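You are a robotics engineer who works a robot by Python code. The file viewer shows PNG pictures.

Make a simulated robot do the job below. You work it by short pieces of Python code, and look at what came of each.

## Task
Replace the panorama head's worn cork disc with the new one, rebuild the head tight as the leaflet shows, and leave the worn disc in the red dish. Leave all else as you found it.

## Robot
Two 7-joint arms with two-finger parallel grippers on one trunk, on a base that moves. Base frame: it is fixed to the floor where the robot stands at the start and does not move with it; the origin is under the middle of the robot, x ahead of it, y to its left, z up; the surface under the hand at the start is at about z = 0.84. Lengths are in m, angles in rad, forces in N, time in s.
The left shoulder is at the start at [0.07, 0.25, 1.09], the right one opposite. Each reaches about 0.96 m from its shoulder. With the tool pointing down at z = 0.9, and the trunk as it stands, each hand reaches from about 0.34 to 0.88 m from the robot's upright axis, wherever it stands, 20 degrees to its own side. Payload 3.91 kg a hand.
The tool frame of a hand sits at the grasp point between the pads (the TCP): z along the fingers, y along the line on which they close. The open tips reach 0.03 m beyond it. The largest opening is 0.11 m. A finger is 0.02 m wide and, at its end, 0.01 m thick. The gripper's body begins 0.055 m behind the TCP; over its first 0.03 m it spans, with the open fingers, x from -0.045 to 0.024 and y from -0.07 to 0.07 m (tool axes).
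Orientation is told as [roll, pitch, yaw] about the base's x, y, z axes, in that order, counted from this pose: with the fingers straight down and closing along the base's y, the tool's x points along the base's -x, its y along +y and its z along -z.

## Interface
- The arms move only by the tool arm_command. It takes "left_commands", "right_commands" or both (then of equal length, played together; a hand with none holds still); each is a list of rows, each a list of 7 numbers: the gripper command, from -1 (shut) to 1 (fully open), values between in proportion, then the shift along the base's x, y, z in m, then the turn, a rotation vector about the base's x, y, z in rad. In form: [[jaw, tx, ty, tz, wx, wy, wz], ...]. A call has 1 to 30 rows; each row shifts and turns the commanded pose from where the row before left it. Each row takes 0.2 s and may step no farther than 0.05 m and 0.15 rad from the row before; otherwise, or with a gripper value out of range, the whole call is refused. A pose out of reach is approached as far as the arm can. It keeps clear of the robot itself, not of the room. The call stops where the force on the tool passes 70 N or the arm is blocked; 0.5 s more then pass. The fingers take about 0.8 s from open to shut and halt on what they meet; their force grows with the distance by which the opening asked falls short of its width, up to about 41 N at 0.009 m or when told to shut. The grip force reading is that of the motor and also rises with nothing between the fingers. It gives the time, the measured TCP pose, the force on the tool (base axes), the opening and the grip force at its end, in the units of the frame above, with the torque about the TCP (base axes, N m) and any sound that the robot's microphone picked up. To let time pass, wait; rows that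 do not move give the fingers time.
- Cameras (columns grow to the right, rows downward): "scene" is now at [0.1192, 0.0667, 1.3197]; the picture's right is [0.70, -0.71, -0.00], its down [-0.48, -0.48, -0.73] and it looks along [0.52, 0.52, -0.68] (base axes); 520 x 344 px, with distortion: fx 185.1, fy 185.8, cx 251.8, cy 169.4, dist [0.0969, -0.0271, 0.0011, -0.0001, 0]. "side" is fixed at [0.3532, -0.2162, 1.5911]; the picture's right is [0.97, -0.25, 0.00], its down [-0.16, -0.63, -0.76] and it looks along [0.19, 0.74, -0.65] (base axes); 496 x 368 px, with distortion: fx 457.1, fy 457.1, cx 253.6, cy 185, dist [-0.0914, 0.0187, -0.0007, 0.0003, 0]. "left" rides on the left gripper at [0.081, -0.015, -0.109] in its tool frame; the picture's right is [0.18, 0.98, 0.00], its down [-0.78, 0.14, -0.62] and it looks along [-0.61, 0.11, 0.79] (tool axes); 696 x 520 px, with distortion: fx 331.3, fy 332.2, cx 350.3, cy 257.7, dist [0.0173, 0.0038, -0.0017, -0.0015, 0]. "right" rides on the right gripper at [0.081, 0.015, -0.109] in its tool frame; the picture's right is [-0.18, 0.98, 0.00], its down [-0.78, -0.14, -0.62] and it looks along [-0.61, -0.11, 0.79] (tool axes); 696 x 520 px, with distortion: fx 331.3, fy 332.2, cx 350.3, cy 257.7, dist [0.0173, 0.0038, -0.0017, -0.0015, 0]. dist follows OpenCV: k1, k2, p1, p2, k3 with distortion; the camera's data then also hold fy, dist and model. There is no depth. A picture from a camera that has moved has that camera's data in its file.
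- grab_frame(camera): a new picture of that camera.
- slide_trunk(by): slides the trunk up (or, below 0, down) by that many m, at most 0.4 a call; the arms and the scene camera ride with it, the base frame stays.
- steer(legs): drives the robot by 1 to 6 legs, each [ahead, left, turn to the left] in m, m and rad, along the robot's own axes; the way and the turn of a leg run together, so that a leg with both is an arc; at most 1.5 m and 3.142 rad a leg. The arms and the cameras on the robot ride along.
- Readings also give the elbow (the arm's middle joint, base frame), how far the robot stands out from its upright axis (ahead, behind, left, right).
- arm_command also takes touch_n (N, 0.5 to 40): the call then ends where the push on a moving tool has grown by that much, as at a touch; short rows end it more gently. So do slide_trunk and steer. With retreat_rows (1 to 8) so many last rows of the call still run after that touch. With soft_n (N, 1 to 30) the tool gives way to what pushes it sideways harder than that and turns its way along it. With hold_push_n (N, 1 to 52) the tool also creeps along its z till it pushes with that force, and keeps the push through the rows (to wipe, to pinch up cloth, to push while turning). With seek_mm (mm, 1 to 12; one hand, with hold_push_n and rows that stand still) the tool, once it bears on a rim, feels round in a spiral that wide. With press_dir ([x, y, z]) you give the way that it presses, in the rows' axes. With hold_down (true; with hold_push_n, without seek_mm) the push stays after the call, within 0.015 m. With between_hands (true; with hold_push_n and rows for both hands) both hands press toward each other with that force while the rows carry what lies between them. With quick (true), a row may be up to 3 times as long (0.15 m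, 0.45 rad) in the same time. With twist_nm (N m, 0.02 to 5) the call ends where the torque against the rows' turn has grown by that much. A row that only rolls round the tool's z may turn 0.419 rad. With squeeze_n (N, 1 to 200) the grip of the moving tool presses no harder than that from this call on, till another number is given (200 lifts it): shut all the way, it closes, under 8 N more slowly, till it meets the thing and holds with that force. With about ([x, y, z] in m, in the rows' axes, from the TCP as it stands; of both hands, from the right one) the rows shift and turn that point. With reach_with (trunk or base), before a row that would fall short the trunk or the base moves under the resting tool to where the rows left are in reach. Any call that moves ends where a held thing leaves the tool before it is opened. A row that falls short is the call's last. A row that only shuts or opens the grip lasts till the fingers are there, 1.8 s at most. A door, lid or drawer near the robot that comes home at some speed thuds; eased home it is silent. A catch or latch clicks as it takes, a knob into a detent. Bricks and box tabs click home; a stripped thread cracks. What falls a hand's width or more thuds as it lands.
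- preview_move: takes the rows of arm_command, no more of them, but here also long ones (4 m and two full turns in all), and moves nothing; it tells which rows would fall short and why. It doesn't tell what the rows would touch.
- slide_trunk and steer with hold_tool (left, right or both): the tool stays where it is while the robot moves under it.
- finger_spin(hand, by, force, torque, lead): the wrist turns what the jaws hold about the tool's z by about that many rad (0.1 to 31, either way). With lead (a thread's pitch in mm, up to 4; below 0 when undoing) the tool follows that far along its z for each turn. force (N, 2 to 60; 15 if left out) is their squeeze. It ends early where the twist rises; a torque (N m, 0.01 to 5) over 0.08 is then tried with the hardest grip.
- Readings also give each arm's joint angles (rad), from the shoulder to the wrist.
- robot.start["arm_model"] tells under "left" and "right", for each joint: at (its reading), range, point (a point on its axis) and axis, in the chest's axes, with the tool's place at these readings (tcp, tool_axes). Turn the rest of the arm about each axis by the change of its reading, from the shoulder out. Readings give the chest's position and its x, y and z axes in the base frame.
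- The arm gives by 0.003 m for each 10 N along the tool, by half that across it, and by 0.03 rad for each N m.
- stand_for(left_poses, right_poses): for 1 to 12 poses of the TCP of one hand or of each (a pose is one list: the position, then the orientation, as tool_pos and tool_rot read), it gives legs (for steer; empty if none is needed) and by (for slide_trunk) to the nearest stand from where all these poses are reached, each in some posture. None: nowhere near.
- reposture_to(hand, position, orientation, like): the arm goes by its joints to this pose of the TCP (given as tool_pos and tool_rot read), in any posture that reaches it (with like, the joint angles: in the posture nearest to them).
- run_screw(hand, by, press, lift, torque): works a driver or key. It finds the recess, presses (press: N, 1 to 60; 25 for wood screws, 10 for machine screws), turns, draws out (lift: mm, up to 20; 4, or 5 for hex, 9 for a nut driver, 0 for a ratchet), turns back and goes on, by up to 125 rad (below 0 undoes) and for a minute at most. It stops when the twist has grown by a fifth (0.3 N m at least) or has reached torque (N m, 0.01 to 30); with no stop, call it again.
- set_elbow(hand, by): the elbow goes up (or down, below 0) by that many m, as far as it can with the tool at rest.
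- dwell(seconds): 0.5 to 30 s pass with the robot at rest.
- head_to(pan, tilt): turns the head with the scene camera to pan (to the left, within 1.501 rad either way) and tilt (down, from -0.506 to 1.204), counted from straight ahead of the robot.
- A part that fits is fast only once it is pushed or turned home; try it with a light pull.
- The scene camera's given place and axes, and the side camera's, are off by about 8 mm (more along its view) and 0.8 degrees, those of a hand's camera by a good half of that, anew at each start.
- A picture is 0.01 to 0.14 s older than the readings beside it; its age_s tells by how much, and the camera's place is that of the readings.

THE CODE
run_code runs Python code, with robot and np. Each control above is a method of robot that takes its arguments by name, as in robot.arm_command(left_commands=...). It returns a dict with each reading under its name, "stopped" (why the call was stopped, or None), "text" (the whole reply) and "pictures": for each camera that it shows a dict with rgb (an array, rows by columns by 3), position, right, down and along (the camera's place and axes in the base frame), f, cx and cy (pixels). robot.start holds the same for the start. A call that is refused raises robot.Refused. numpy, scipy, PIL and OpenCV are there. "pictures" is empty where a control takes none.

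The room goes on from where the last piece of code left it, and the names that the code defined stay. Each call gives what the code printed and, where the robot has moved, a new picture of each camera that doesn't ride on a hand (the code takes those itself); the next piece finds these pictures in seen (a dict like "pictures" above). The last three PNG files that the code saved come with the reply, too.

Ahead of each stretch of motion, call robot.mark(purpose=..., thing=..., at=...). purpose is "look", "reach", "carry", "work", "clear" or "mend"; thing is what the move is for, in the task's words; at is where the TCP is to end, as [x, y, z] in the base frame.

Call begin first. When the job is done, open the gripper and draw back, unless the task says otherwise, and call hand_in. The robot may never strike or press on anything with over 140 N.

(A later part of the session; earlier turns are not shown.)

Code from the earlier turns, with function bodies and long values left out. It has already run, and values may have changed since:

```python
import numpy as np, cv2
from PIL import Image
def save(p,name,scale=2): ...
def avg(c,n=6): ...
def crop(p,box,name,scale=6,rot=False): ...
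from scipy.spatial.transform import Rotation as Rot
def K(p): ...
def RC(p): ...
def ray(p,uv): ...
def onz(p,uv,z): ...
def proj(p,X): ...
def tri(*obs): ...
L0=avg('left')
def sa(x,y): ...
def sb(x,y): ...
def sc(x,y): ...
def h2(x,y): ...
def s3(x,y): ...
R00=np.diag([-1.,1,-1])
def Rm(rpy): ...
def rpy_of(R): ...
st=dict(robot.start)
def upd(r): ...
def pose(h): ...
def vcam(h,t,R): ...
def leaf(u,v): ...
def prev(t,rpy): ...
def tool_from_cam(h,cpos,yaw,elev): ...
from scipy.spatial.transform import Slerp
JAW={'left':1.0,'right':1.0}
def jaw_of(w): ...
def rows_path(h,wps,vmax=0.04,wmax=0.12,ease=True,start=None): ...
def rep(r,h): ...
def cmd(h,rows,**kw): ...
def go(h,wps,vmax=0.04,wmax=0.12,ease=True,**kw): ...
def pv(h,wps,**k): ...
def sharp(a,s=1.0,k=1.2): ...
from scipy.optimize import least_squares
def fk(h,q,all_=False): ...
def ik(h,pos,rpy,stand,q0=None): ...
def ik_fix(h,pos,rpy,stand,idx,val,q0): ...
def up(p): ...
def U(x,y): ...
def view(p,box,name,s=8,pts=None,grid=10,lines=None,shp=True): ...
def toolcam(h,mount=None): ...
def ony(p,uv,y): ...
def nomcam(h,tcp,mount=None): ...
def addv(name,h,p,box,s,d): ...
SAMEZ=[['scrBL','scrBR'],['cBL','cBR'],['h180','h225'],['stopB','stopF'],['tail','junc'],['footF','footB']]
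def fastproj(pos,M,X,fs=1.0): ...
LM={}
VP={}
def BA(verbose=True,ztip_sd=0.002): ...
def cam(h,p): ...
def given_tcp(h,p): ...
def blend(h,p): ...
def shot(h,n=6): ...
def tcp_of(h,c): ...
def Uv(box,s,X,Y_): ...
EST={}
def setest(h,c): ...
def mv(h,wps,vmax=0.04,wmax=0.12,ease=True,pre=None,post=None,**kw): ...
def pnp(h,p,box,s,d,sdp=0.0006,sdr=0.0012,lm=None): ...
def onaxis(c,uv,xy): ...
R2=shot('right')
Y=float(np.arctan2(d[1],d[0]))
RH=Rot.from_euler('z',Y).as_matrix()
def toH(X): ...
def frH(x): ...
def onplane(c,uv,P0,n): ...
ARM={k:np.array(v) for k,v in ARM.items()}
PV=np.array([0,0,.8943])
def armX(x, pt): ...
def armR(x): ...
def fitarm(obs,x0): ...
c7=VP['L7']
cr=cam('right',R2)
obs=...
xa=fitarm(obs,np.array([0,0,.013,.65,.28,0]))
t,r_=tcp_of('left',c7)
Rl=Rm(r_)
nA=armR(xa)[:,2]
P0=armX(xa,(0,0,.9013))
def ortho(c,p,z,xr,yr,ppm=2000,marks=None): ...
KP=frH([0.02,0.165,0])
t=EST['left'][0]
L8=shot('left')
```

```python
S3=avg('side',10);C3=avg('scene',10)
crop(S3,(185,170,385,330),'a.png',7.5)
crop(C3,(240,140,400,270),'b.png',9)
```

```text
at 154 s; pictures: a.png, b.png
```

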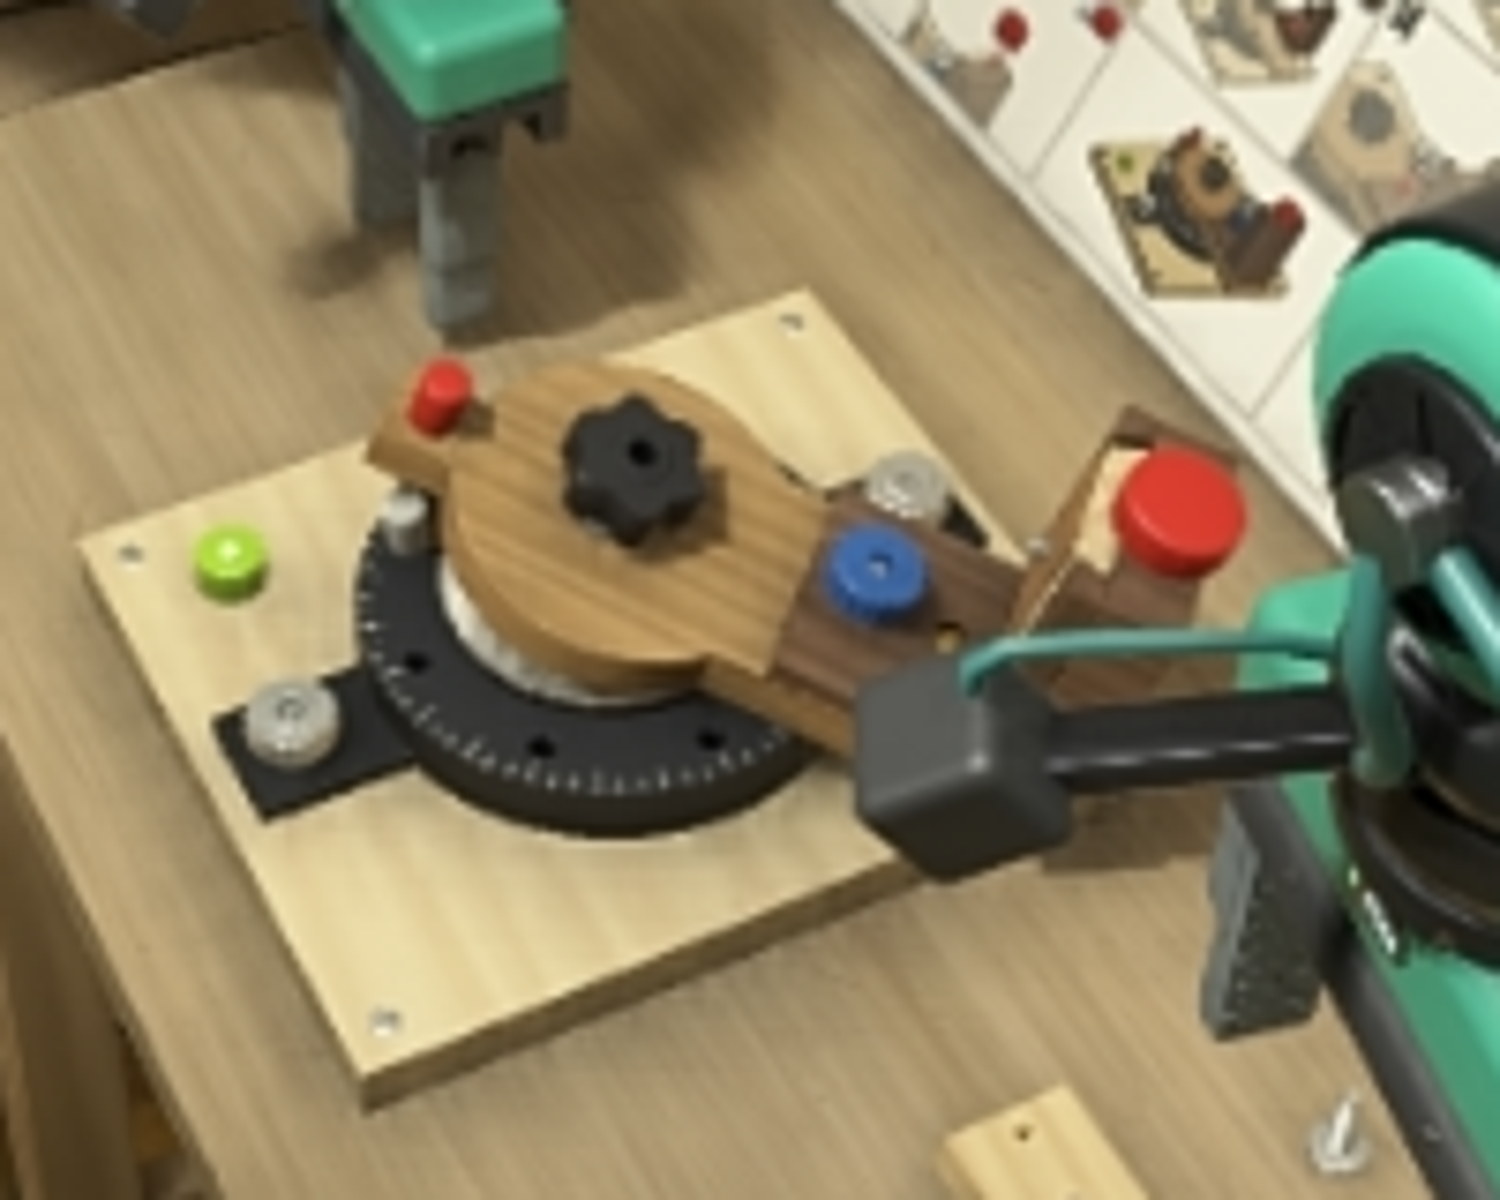

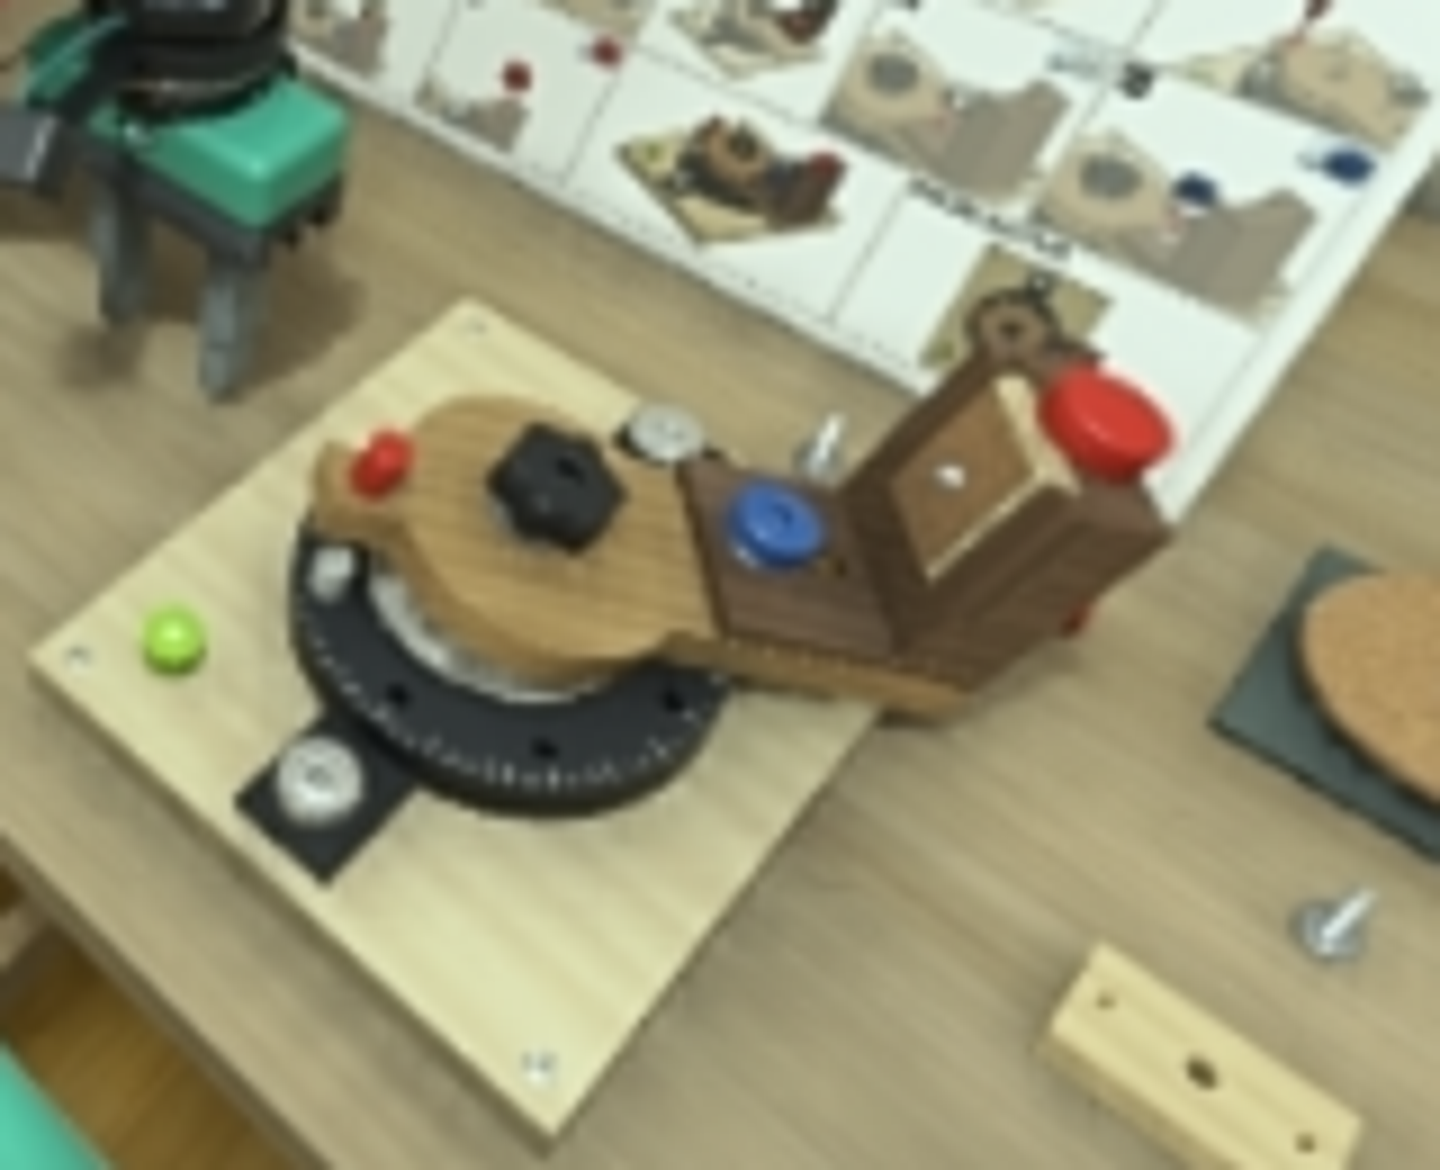

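```python
RA=armR(xa);nA=RA[:,2];P0=armX(xa,(0,0,.9013))
Rk=RA@Rot.from_euler('z',-1.047).as_matrix()@R00
pre=P0+nA*(0.007+0.0275+0.04)
print(pre,rpy_of(Rk))
EST['left']=L8['tcp']
wps=[(frH([0.02,0.155,0.95]),[0,0,Y],jaw_of(0.05)),(frH([0.02,0.11,0.995]),Slerp([0,1],Rot.from_matrix([Rm([0,0,Y]),Rk]))(0.35).as_matrix(),jaw_of(0.055)),(pre+[0,0.02,0.012],Rk,jaw_of(0.06)),(pre,Rk,jaw_of(0.06))]
rows=rows_path('left',wps,0.035,start=EST['left'])
print(robot.preview_move(left_commands=rows)['text'])
print(robot.preview_move(left_commands=rows+[[0,*(-nA*0.04),0,0,0]])['text'])
print(ik('left',P0+nA*0.0345,rpy_of(Rk),(0.1473,0.099,0.205,1.086)))
```

```text
[0.5463 0.3771 0.9827] [ 0.1741  0.2025 -0.0649]
every row is in reach
every row is in reach
(array([ 1.93,  0.75, -1.87,  2.11,  1.85, -1.64,  1.02]), np.float64(0.0), array([0.39, 0.67, 1.19]), 0.36)
at 154 s; pictures: scene, side
```

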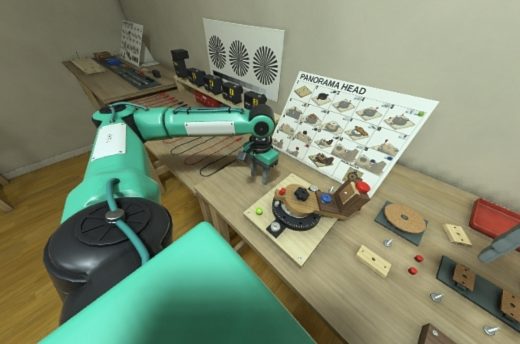

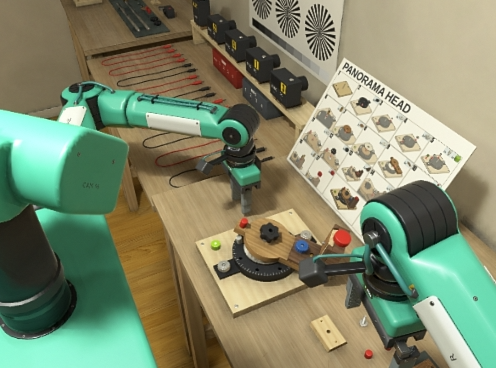

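```python
robot.mark(purpose='mend',thing='star knob',at=list(map(float,P0+nA*0.0345)))
cmd('left',rows)
L9=shot('left');c9=cam('left',L9)
view(L9,(120,150,620,520),'a.png',3,list(proj(c9,[LM[k] for k in ['nutB','h180','h225','h270','green','scrBL','scrBR','stopF']]))+list(proj(c9,[armX(xa,ARM[k]) for k in ARM])))
```

```text
t 156.1 stop None | pos [0.5439, 0.3767, 0.9817] rot [0.172, 0.201, -0.072] F [-0.1, 0.4, 0.1] T [-0.04, -0.02, -0.04] w 0.0599 gf 0.0
    left joints allow a turn about the tool's z of: [4.014, -2.269]
Traceback (most recent call last):
  File "code34", line 5, in <module>
    view(L9,(120,150,620,520),'a.png',3,list(proj(c9,[LM[k] for k in ['nutB','h180','h225','h270','green','scrBL','scrBR','stopF']]))+list(proj(c9,[armX(xa,ARM[k]) for k in ARM])))
                                                      ~~^^^
KeyError: 'h270'
at 156 s; pictures: scene, side
```

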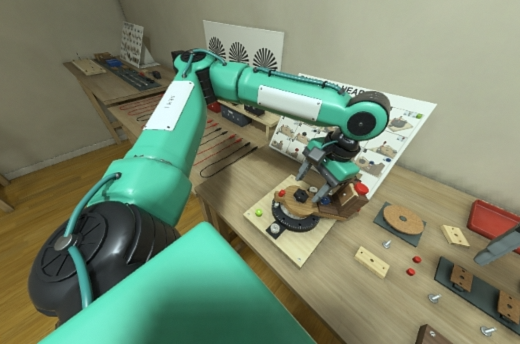

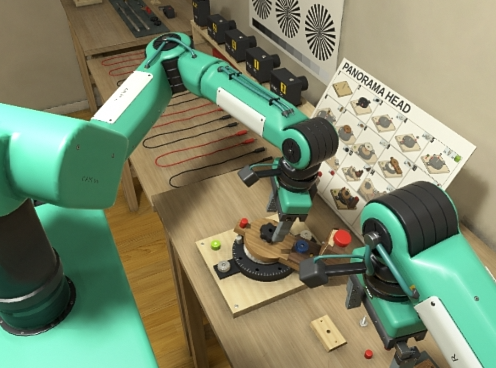

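```python
LM['h270']=frH([0,-.0578,LM['h180'][2]])
FIX=['nutB','nutF','h180','h225','h270','green','scrBL','scrBR','stopF','stopB','cBL','cBR']
view(L9,(120,150,620,520),'a.png',3,list(proj(c9,[LM[k] for k in FIX]))+list(proj(c9,[armX(xa,ARM[k]) for k in ARM])))
view(L9,(200,230,460,520),'b.png',5)
```

```text
at 156 s; pictures: a.png, b.png
```

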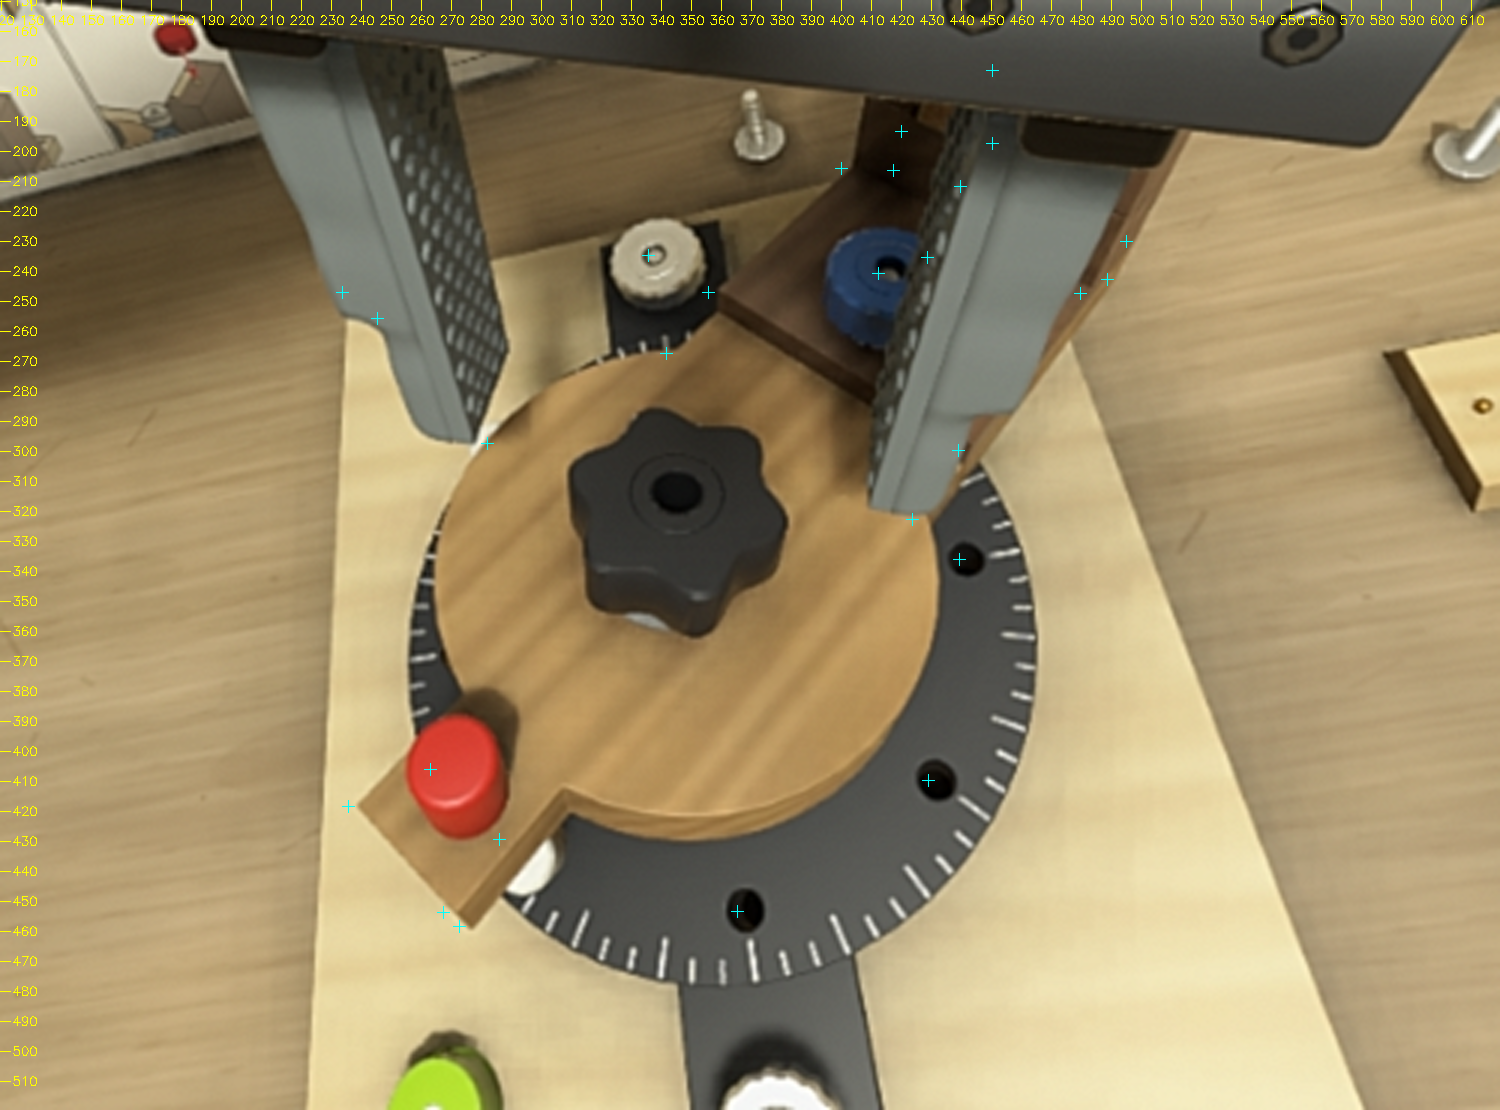

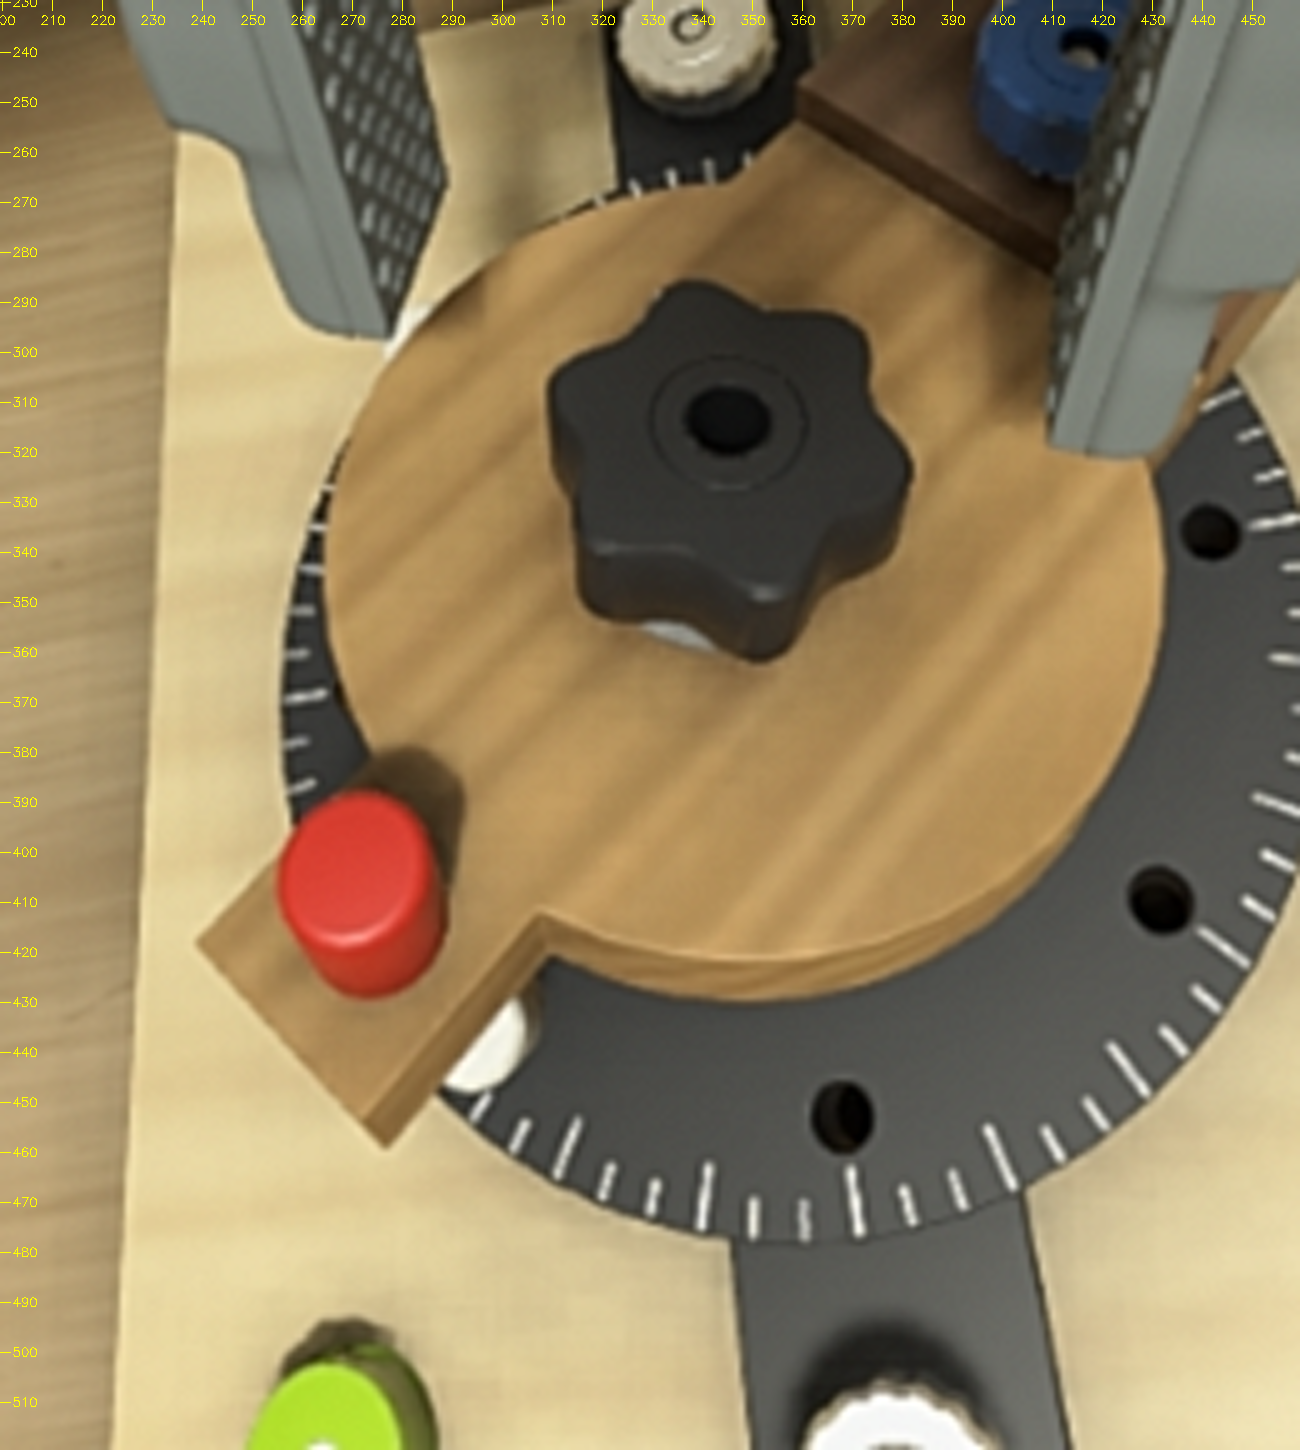

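```python
B=(200,230)
addv('L9','left',L9,B,5,dict(nutB=(687,27),h180=(843,1117),h225=(1161,900),h270=(1211,532)))
SAMEZ[2]=['h180','h225','h270']
BA(verbose=['knob','h270','h180','nutB'])
c9=VP['L9'];c7=VP['L7'];cr=cam('right',R2)
ARM['tailj']=np.array([-.0118,.0465,.9013])
obs=[(c7,k,Uv((150,140),4,*q),1) for k,q in dict(tail=(346,378),junc=(872,1098),footB=(1297,745),juncB=(1174,685)).items()]
obs+=[(c7,k,Uv((380,300),5,*q),1) for k,q in dict(blue=(545,504),dowel=(697,738),baseInB=(960,534),screw=(1297,860)).items()]
obs+=[(cr,k,Uv((0,280),6,*q),.3) for k,q in dict(topOutF=(248,316),endTopF=(474,661),endBotF=(512,714),baseInF=(205,830)).items()]
obs+=[(c9,k,Uv(B,5,*q),1) for k,q in dict(tail=(360,1120),tailbot=(386,1150),tailB=(194,943),tailj=(540,912),footB=(797,88),blue=(1083,46),juncB=(735,181)).items()]
xa=fitarm(obs,xa);RA=armR(xa);nA=RA[:,2];P0=armX(xa,(0,0,.9013))
for hk in (0.020,0.022,0.024):
    kc=onplane(c9,Uv(B,5,728,421),P0+nA*hk,nA);print(hk,(kc-P0)@RA,[np.linalg.norm(onplane(c9,Uv(B,5,*q),P0+nA*hk,nA)-kc).round(4) for q in [(913,468),(548,385),(692,280)]])
print('pin',(onplane(c9,Uv(B,5,352,868),P0+nA*0.0165,nA)-P0)@RA)
print(tcp_of('left',c9),(tcp_of('left',c9)[0]-P0)@RA)
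```

```text
cost 48.5 L [ 0.0034 -0.0006  0.005   0.0004 -0.0034 -0.0003] sd [0.0003 0.0003 0.0008 0.0018 0.0015 0.0012]
R [ 0.0052 -0.0013 -0.0026 -0.0118 -0.0056 -0.0018] sd [0.0006 0.0005 0.001  0.0038 0.0024 0.0022] tip [0.0095 0.0282] [0.0001 0.0009]
L3 dv [-0.6  0.4  0.2  0.8  0.4 -1. ] rms 0.2 {}
L2 dv [-0.2  0.1 -0.1  0.2  0.2  0.5] rms 0.15 {}
L0 dv [ 0.  -0.2  0.5 -0.6 -0.7  0.8] rms 0.26 {}
L1 dv [-0.1 -0.2 -0.4 -0.   0.4 -0.3] rms 0.09 {}
R0 dv [-0.1  0.1 -0.  -0.1  0.1  0.3] rms 0.19 {}
L4 dv [-0.2 -0.1 -0.5 -0.1  0.1  0.3] rms 0.16 {}
L5 dv [ 0.5 -0.1  0.2 -0.2  0.  -0.2] rms 0.13 {}
L7 dv [ 0.9 -0.1 -0.2 -0.2 -0.1 -0. ] rms 0.17 {}
L6 dv [ 0.  -0.6  0.1 -0.4 -0.4  0.2] rms 0.16 {}
L9 dv [-0.   1.   0.1  0.4 -0.  -0.6] rms 0.21 {}
[[-0.5, 0.2], [-0.2, -0.1], [0.4, -0.1], [0.8, 0.9]] [[-0.0, 0.1], [0.1, 0.6], [-0.1, 0.2], [-0.0, -0.9]]
h180 [0.472  0.3805 0.8782] [0.3 0.3 1. ]
h270 [0.5403 0.3356 0.8782] [0.4 0.3 1. ]
knob [0.5287 0.3922 0.9227] [0.5 0.3 1.2]
nutB [0.6211 0.4113 0.8779] [0.5 0.3 1. ]
arm [ 0.0021 -0.0012  0.0093  0.7585  0.2641 -0.0432]
{'tail': [0.0, -0.4], 'junc': [0.5, 0.6], 'footB': [0.8, 0.1], 'juncB': [2.3, -1.7], 'blue': [1.1, -1.6], 'dowel': [0.7, -0.1], 'baseInB': [1.1, 0.7], 'screw': [-2.9, -1.3], 'topOutF': [2.3, -1.0], 'endTopF': [-0.8, -1.5], 'endBotF': [0.1, -0.4], 'baseInF': [-4.3, -0.2], 'tailbot': [0.3, 0.7], 'tailB': [-0.9, -0.5], 'tailj': [1.3, -0.6]}
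0.02 [ 0.0016 -0.0002  0.02  ] [np.float64(0.0203), np.float64(0.0202), np.float64(0.0187)]
0.022 [0.0009 0.0007 0.022 ] [np.float64(0.02), np.float64(0.02), np.float64(0.0185)]
0.024 [0.0002 0.0016 0.024 ] [np.float64(0.0198), np.float64(0.0197), np.float64(0.0182)]
pin [-0.0002  0.0563  0.0165]
(array([0.5451, 0.3774, 0.982 ]), array([ 0.1722,  0.2008, -0.0715])) [-0.0001  0.0015  0.0739]
at 156 s; pictures: none, as the robot has not moved
```

```python
TZ=0.028
setest('left',c9)
G=P0+RA@np.array([0.0009,0.0007,0.006+TZ])
Rk=RA@Rot.from_euler('z',-1.047-0.06).as_matrix()@R00
mv('left',[(G,Rk,jaw_of(0.05))],vmax=0.02)
cmd('left',[[-1,0,0,0,0,0,0]],squeeze_n=15)
L10=shot('left');view(L10,(200,150,500,450),'a.png',4.5)
```

```text
t 157.0 stop None | pos [0.5384, 0.3837, 0.9431] rot [0.161, 0.215, -0.118] F [0.4, -0.6, 0.6] T [-0.01, -0.02, -0.01] w 0.0497 gf 0.0
    left joints allow a turn about the tool's z of: [4.014, -2.094]
t 158.7 stop None | pos [0.5384, 0.3838, 0.9436] rot [0.16, 0.22, -0.119] F [0.2, -0.1, -0.4] T [0.01, 0.03, -0.02] w 0.035 gf 12.1
    left joints allow a turn about the tool's z of: [4.014, -2.094]
at 159 s; pictures: scene, side, a.png
```

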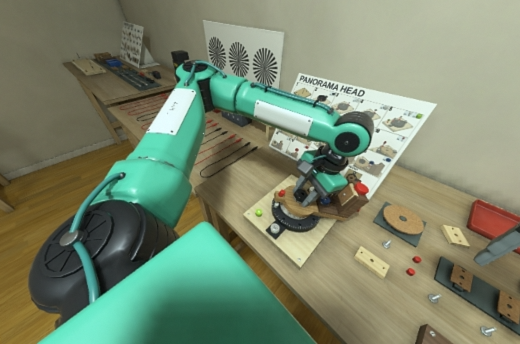

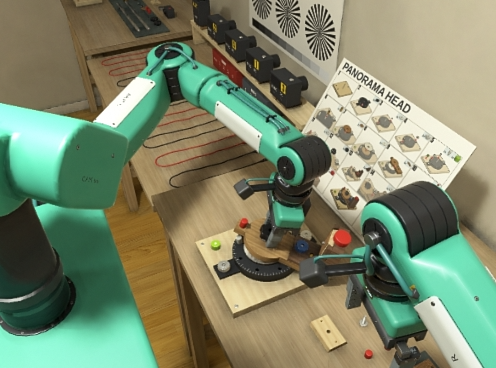

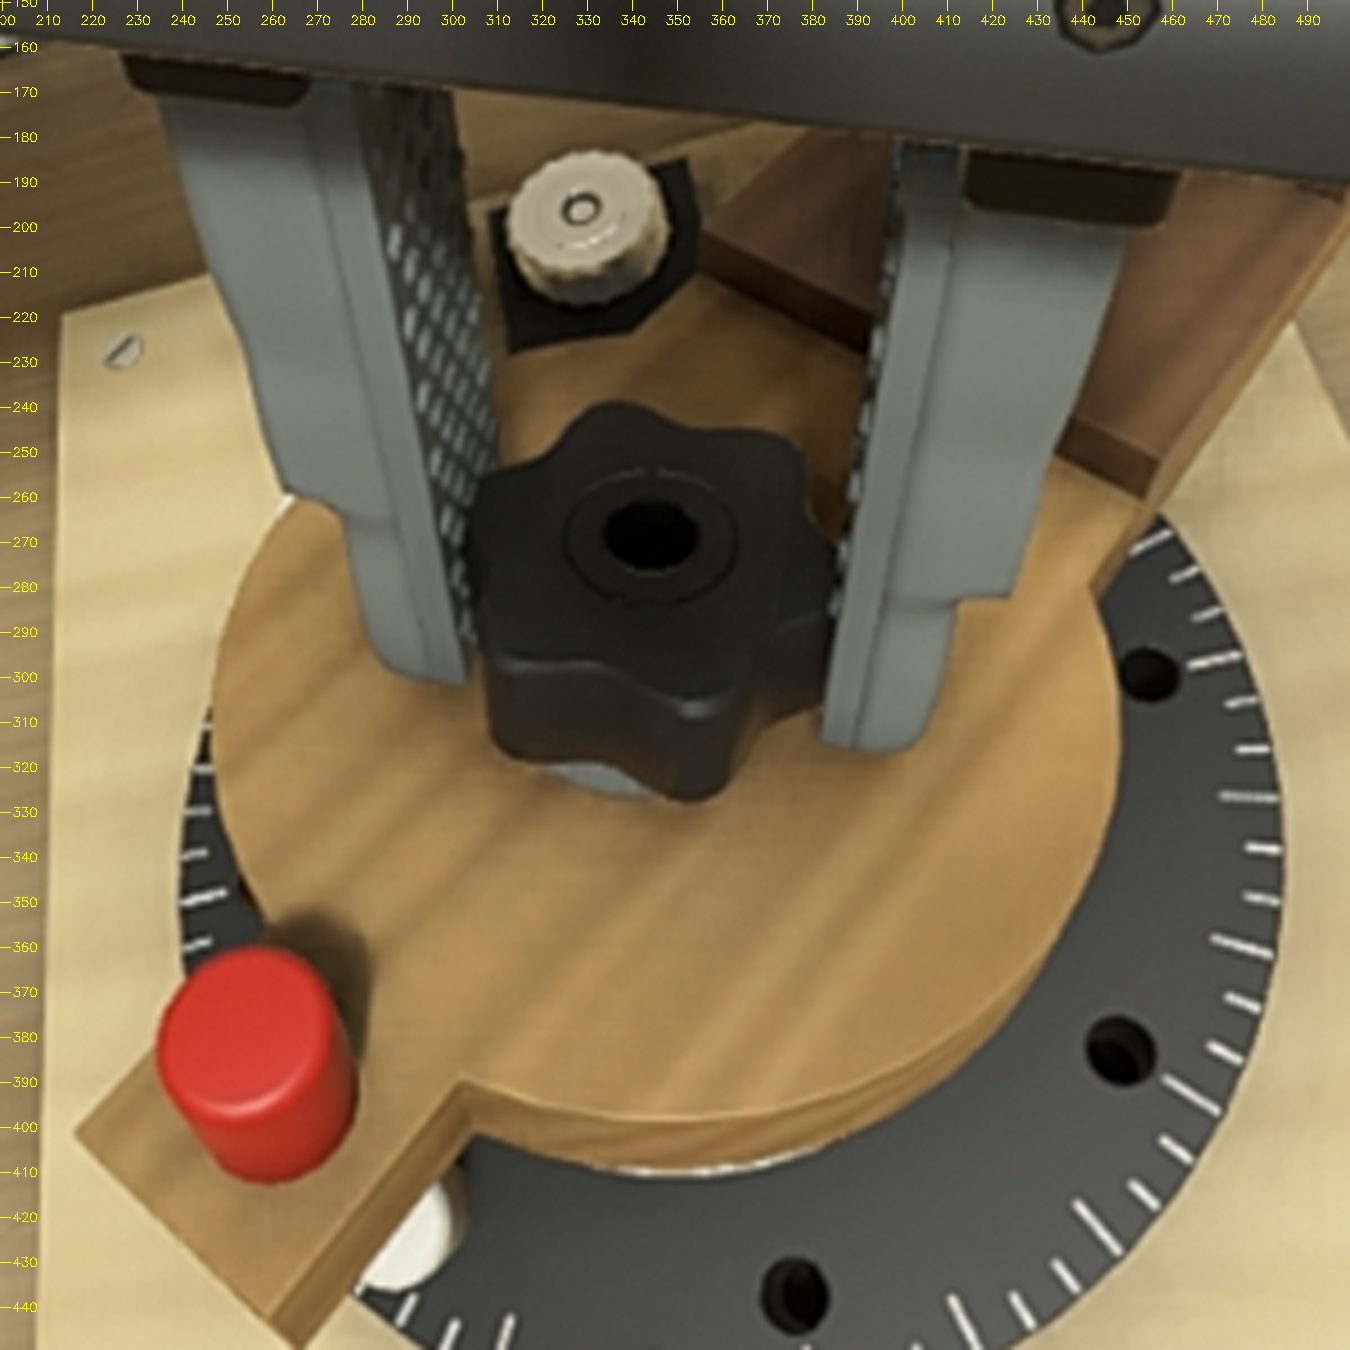

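```python
assert JAW['left']==-1
EST['left']=L10['tcp'];t=EST['left'][0]
robot.mark(purpose='carry',thing='star knob',at=[float(KP[0]),float(KP[1]),0.874])
u=(nA+[0,0,1])/np.linalg.norm(nA+[0,0,1])
mv('left',[(t+u*0.008,None,-1),(t+u*0.008+[0,0,0.042],Slerp([0,1],Rot.from_matrix([EST['left'][1],Rm([0,0,Y])]))(0.25).as_matrix(),-1)],vmax=0.018)
L11=shot('left');view(L11,(180,180,520,520),'a.png',4)
```

```text
t 159.9 stop None | pos [0.5397, 0.3835, 0.9943] rot [0.127, 0.155, -0.044] F [0.5, 0.8, 0.3] T [0.0, 0.01, 0.01] w 0.035 gf 11.9
    left joints allow a turn about the tool's z of: [4.014, -2.269]
at 160 s; pictures: scene, side, a.png
```

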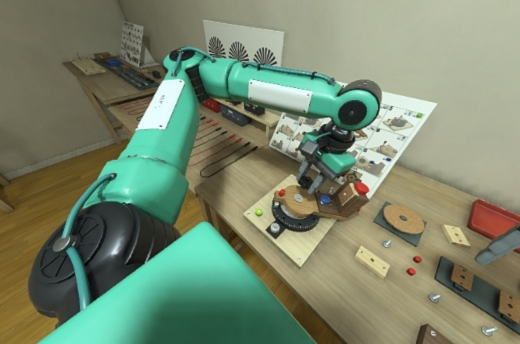

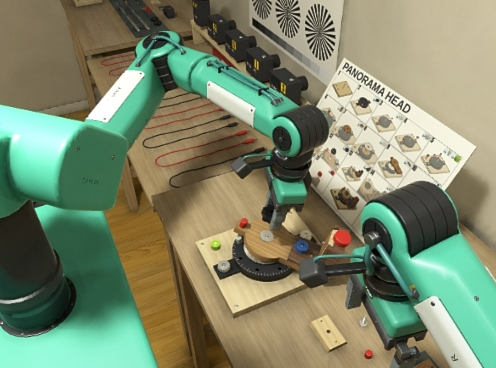

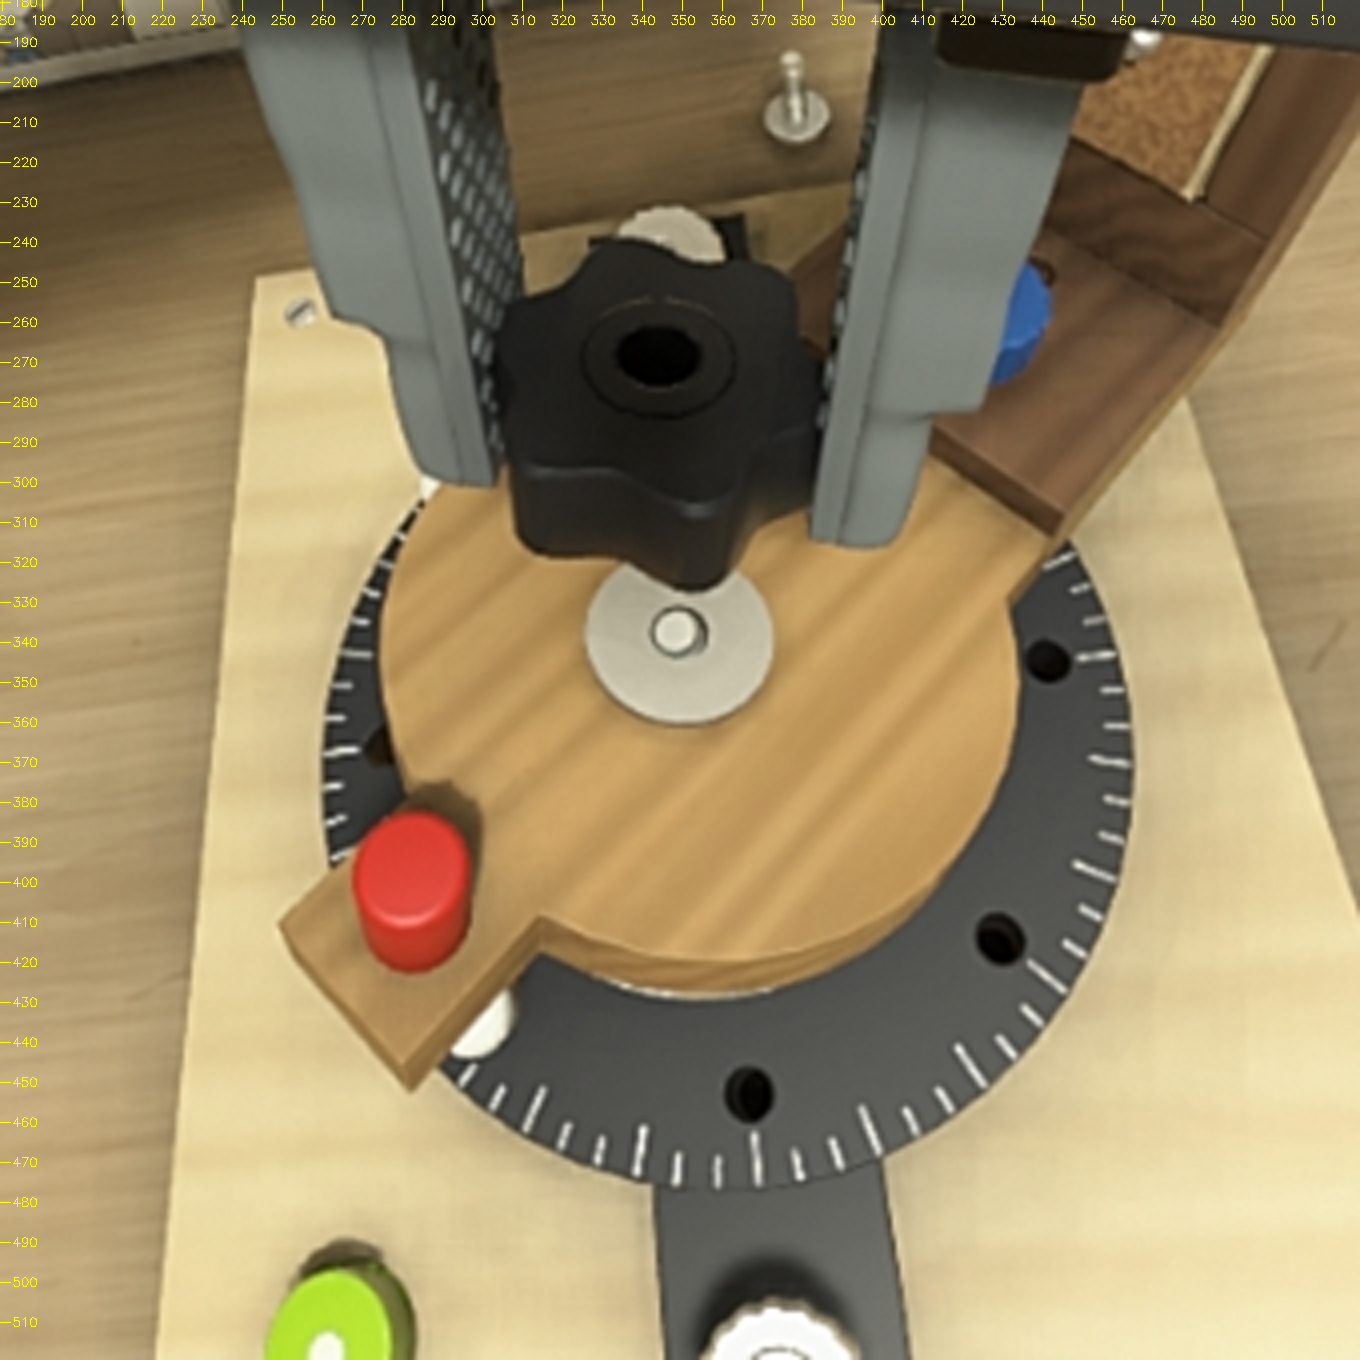

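```python
EST['left']=L11['tcp']
mv('left',[(frH([0.018,0.10,0.995]),[0.02,0.02,Y-0.04],-1),(frH([0.02,0.155,0.945]),[0,0,Y],-1),(frH([0.02,0.165,0.882]),[0,0,Y],-1)],vmax=0.035)
r=cmd('left',[[-1,0,0,-0.002,0,0,0]]*9,touch_n=2.5)
L12=shot('left');print(L12['tcp'][0],rpy_of(L12['tcp'][1]));view(L12,(200,150,500,450),'a.png',4)
```

```text
t 162.3 stop None | pos [0.5113, 0.5582, 0.8812] rot [0.001, 0.001, 0.204] F [0.2, 0.0, 0.0] T [-0.02, -0.02, 0.02] w 0.035 gf 11.9
    left joints allow a turn about the tool's z of: [3.84, -2.094]
t 164.4 stop stopped in row 8 (left hand): the force on the tool changed by as much as was asked; the commanded pose now lies on the row's line, as far along as the tool got | pos [0.5141, 0.5568, 0.87] rot [0.001, 0.001, 0.204] F [0.0, 0.8, 0.8] T [0.04, -0.02, -0.02] w 0.035 gf 12.4
    left joints allow a turn about the tool's z of: [3.84, -2.094] / stopped in row 8 (left hand): the force on the tool changed by as much as was asked; the commanded pose now lies on the row's line, as far along as the tool got
[0.5147 0.5569 0.8702] [0.0004 0.0006 0.2032]
at 164 s; pictures: scene, side, a.png
```

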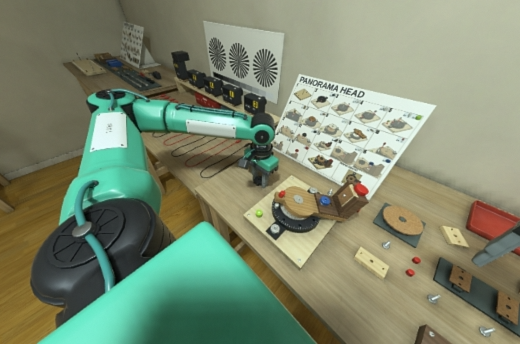

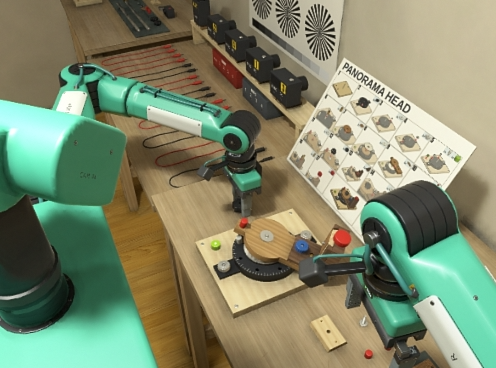

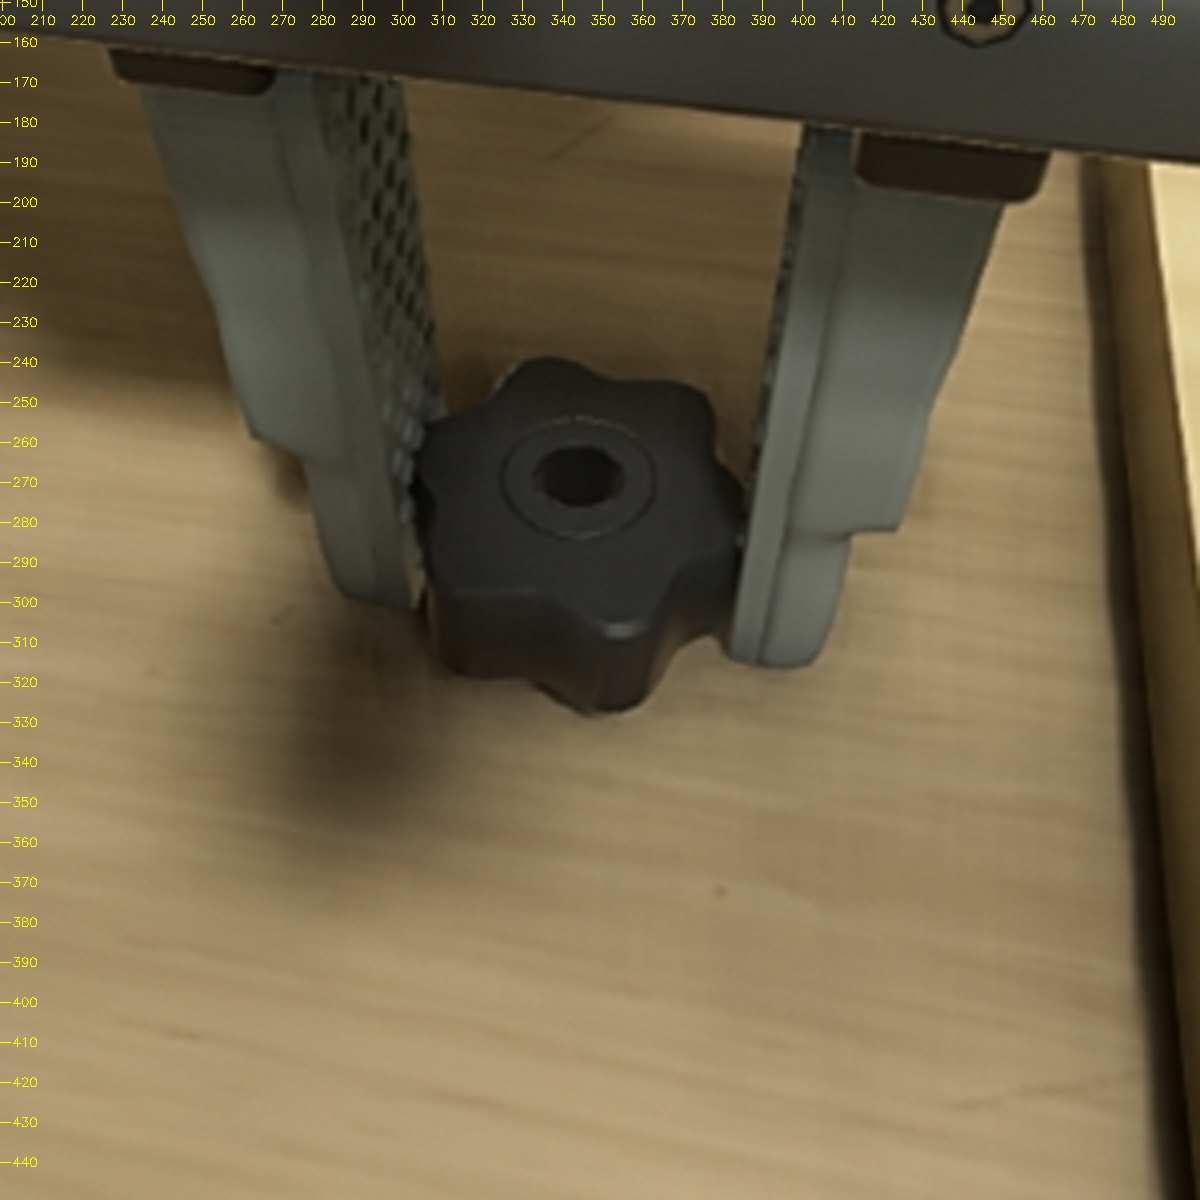

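```python
KNOB_REST=L12['tcp'];EST['left']=L12['tcp'];t=EST['left'][0]
robot.mark(purpose='clear',thing='star knob',at=list(map(float,frH([0.0,0.165,0.99]))))
cmd('left',[[jaw_of(0.052),0,0,0,0,0,0]])
mv('left',[(t+[0,0,0.03],None,jaw_of(0.056)),(frH([0.0,0.165,0.99]),[0,0,Y],jaw_of(0.108))],vmax=0.035)
L13=shot('left');crop(L13,(0,0,696,520),'a.png',2,True)
def grasp_in_arm(phi,gz=0.945,gy=-0.1185):
    z=np.array([0,np.sin(phi),-np.cos(phi)]);x=np.array([0,np.cos(phi),np.sin(phi)]);y=np.cross(z,x)
    return np.array([0,gy,gz])-0.008*z,np.c_[x,y,z]
def hand_at(x,g): return armX(x,g[0]),armR(x)@g[1]
HP=np.array([[a,b,c] for a in(-.047,.035) for b in(-.092,.092) for c in(-.055,-.12)]+[[a,b,c] for a in(-.01,.01) for b in(-.065,.065) for c in(.028,0)]+[[.11,.015,-.13],[.09,.015,-.09]])
STAND=(0.1473,0.099,0.205,1.086)
xpark=np.array([-0.103,-0.172,0.841-0.8873,0.6,0,0])
for phi in (0.9,1.0,1.1):
    g=grasp_in_arm(phi)
    for n,x in (('tipped',xa),('seat',np.zeros(6)),('park',xpark)):
        t,R=hand_at(x,g);P_=t+HP@R.T;H=toH(P_);inl=H[:,1]>-0.14
        dl=((H[:,0]-0.213)*-0.875+(H[:,2]-0.843)*0.484)
        print(phi,n,t.round(3),rpy_of(R).round(2),'minz',P_[:,2].min().round(3),'leaf',dl[inl].min().round(3) if inl.any() else None,dl.min().round(3),*ik('right',t,rpy_of(R),STAND,q0=[1.7,0,-1.5,1.7,-1.4,1.,0.]))
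```

```text
t 164.9 stop None | pos [0.5143, 0.557, 0.87] rot [-0.001, 0.001, 0.204] F [-0.6, -0.7, 0.5] T [0.01, -0.03, -0.02] w 0.052 gf 0.1
    left joints allow a turn about the tool's z of: [3.84, -2.094]
t 166.3 stop None | pos [0.496, 0.5536, 0.991] rot [-0.001, 0.0, 0.201] F [0.2, -0.1, 0.3] T [-0.04, -0.01, 0.03] w 0.108 gf 0.1
    left joints allow a turn about the tool's z of: [3.84, -2.094]
0.9 tipped [0.641 0.314 0.925] [ 0.11  1.16 -0.51] minz 0.899 leaf 0.012 0.012 [ 1.29  0.25 -1.36  1.34 -0.74  1.31 -1.43] 0.0 [ 0.65 -0.13  0.98] 0.65
0.9 seat [0.554 0.27  0.95 ] [ 0.    0.9  -1.37] minz 0.925 leaf 0.169 0.156 [ 1.35  0.51 -1.39  2.12 -1.71  0.83  0.02] 0.0 [ 0.64 -0.24  1.01] 0.39
0.9 park [0.552 0.116 0.904] [-0.    0.9  -0.77] minz 0.878 leaf None 0.135 [ 1.23  0.81 -1.35  2.07 -1.02  1.15 -1.08] 0.0 [ 0.59 -0.35  0.99] 0.44
1.0 tipped [0.641 0.313 0.924] [ 0.14  1.26 -0.47] minz 0.892 leaf 0.005 0.005 [ 1.24  0.24 -1.34  1.31 -0.68  1.33 -1.47] 0.0 [ 0.65 -0.13  0.96] 0.64
1.0 seat [0.554 0.27  0.949] [-0.    1.   -1.37] minz 0.926 leaf 0.17 0.153 [ 1.27  0.54 -1.35  2.13 -1.74  0.76 -0.02] 0.0 [ 0.63 -0.25  0.99] 0.38
1.0 park [0.553 0.116 0.903] [-0.    1.   -0.77] minz 0.879 leaf None 0.127 [ 1.16  0.82 -1.31  2.05 -0.95  1.15 -1.15] 0.0 [ 0.58 -0.35  0.98] 0.46
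1.1 tipped [0.642 0.313 0.923] [ 0.21  1.36 -0.41] minz 0.885 leaf -0.001 -0.001 [ 1.2   0.23 -1.31  1.28 -0.62  1.35 -1.51] 0.0 [ 0.64 -0.13  0.95] 0.64
1.1 seat [0.554 0.269 0.949] [-0.    1.1  -1.37] minz 0.927 leaf 0.17 0.149 [ 1.19  0.56 -1.32  2.14 -1.74  0.68 -0.08] 0.0 [ 0.62 -0.26  0.96] 0.37
1.1 park [0.553 0.116 0.902] [-0.    1.1  -0.77] minz 0.881 leaf None 0.119 [ 1.09  0.82 -1.26  2.02 -0.88  1.14 -1.22] 0.0 [ 0.57 -0.36  0.96] 0.49
at 166 s; pictures: scene, side, a.png
```

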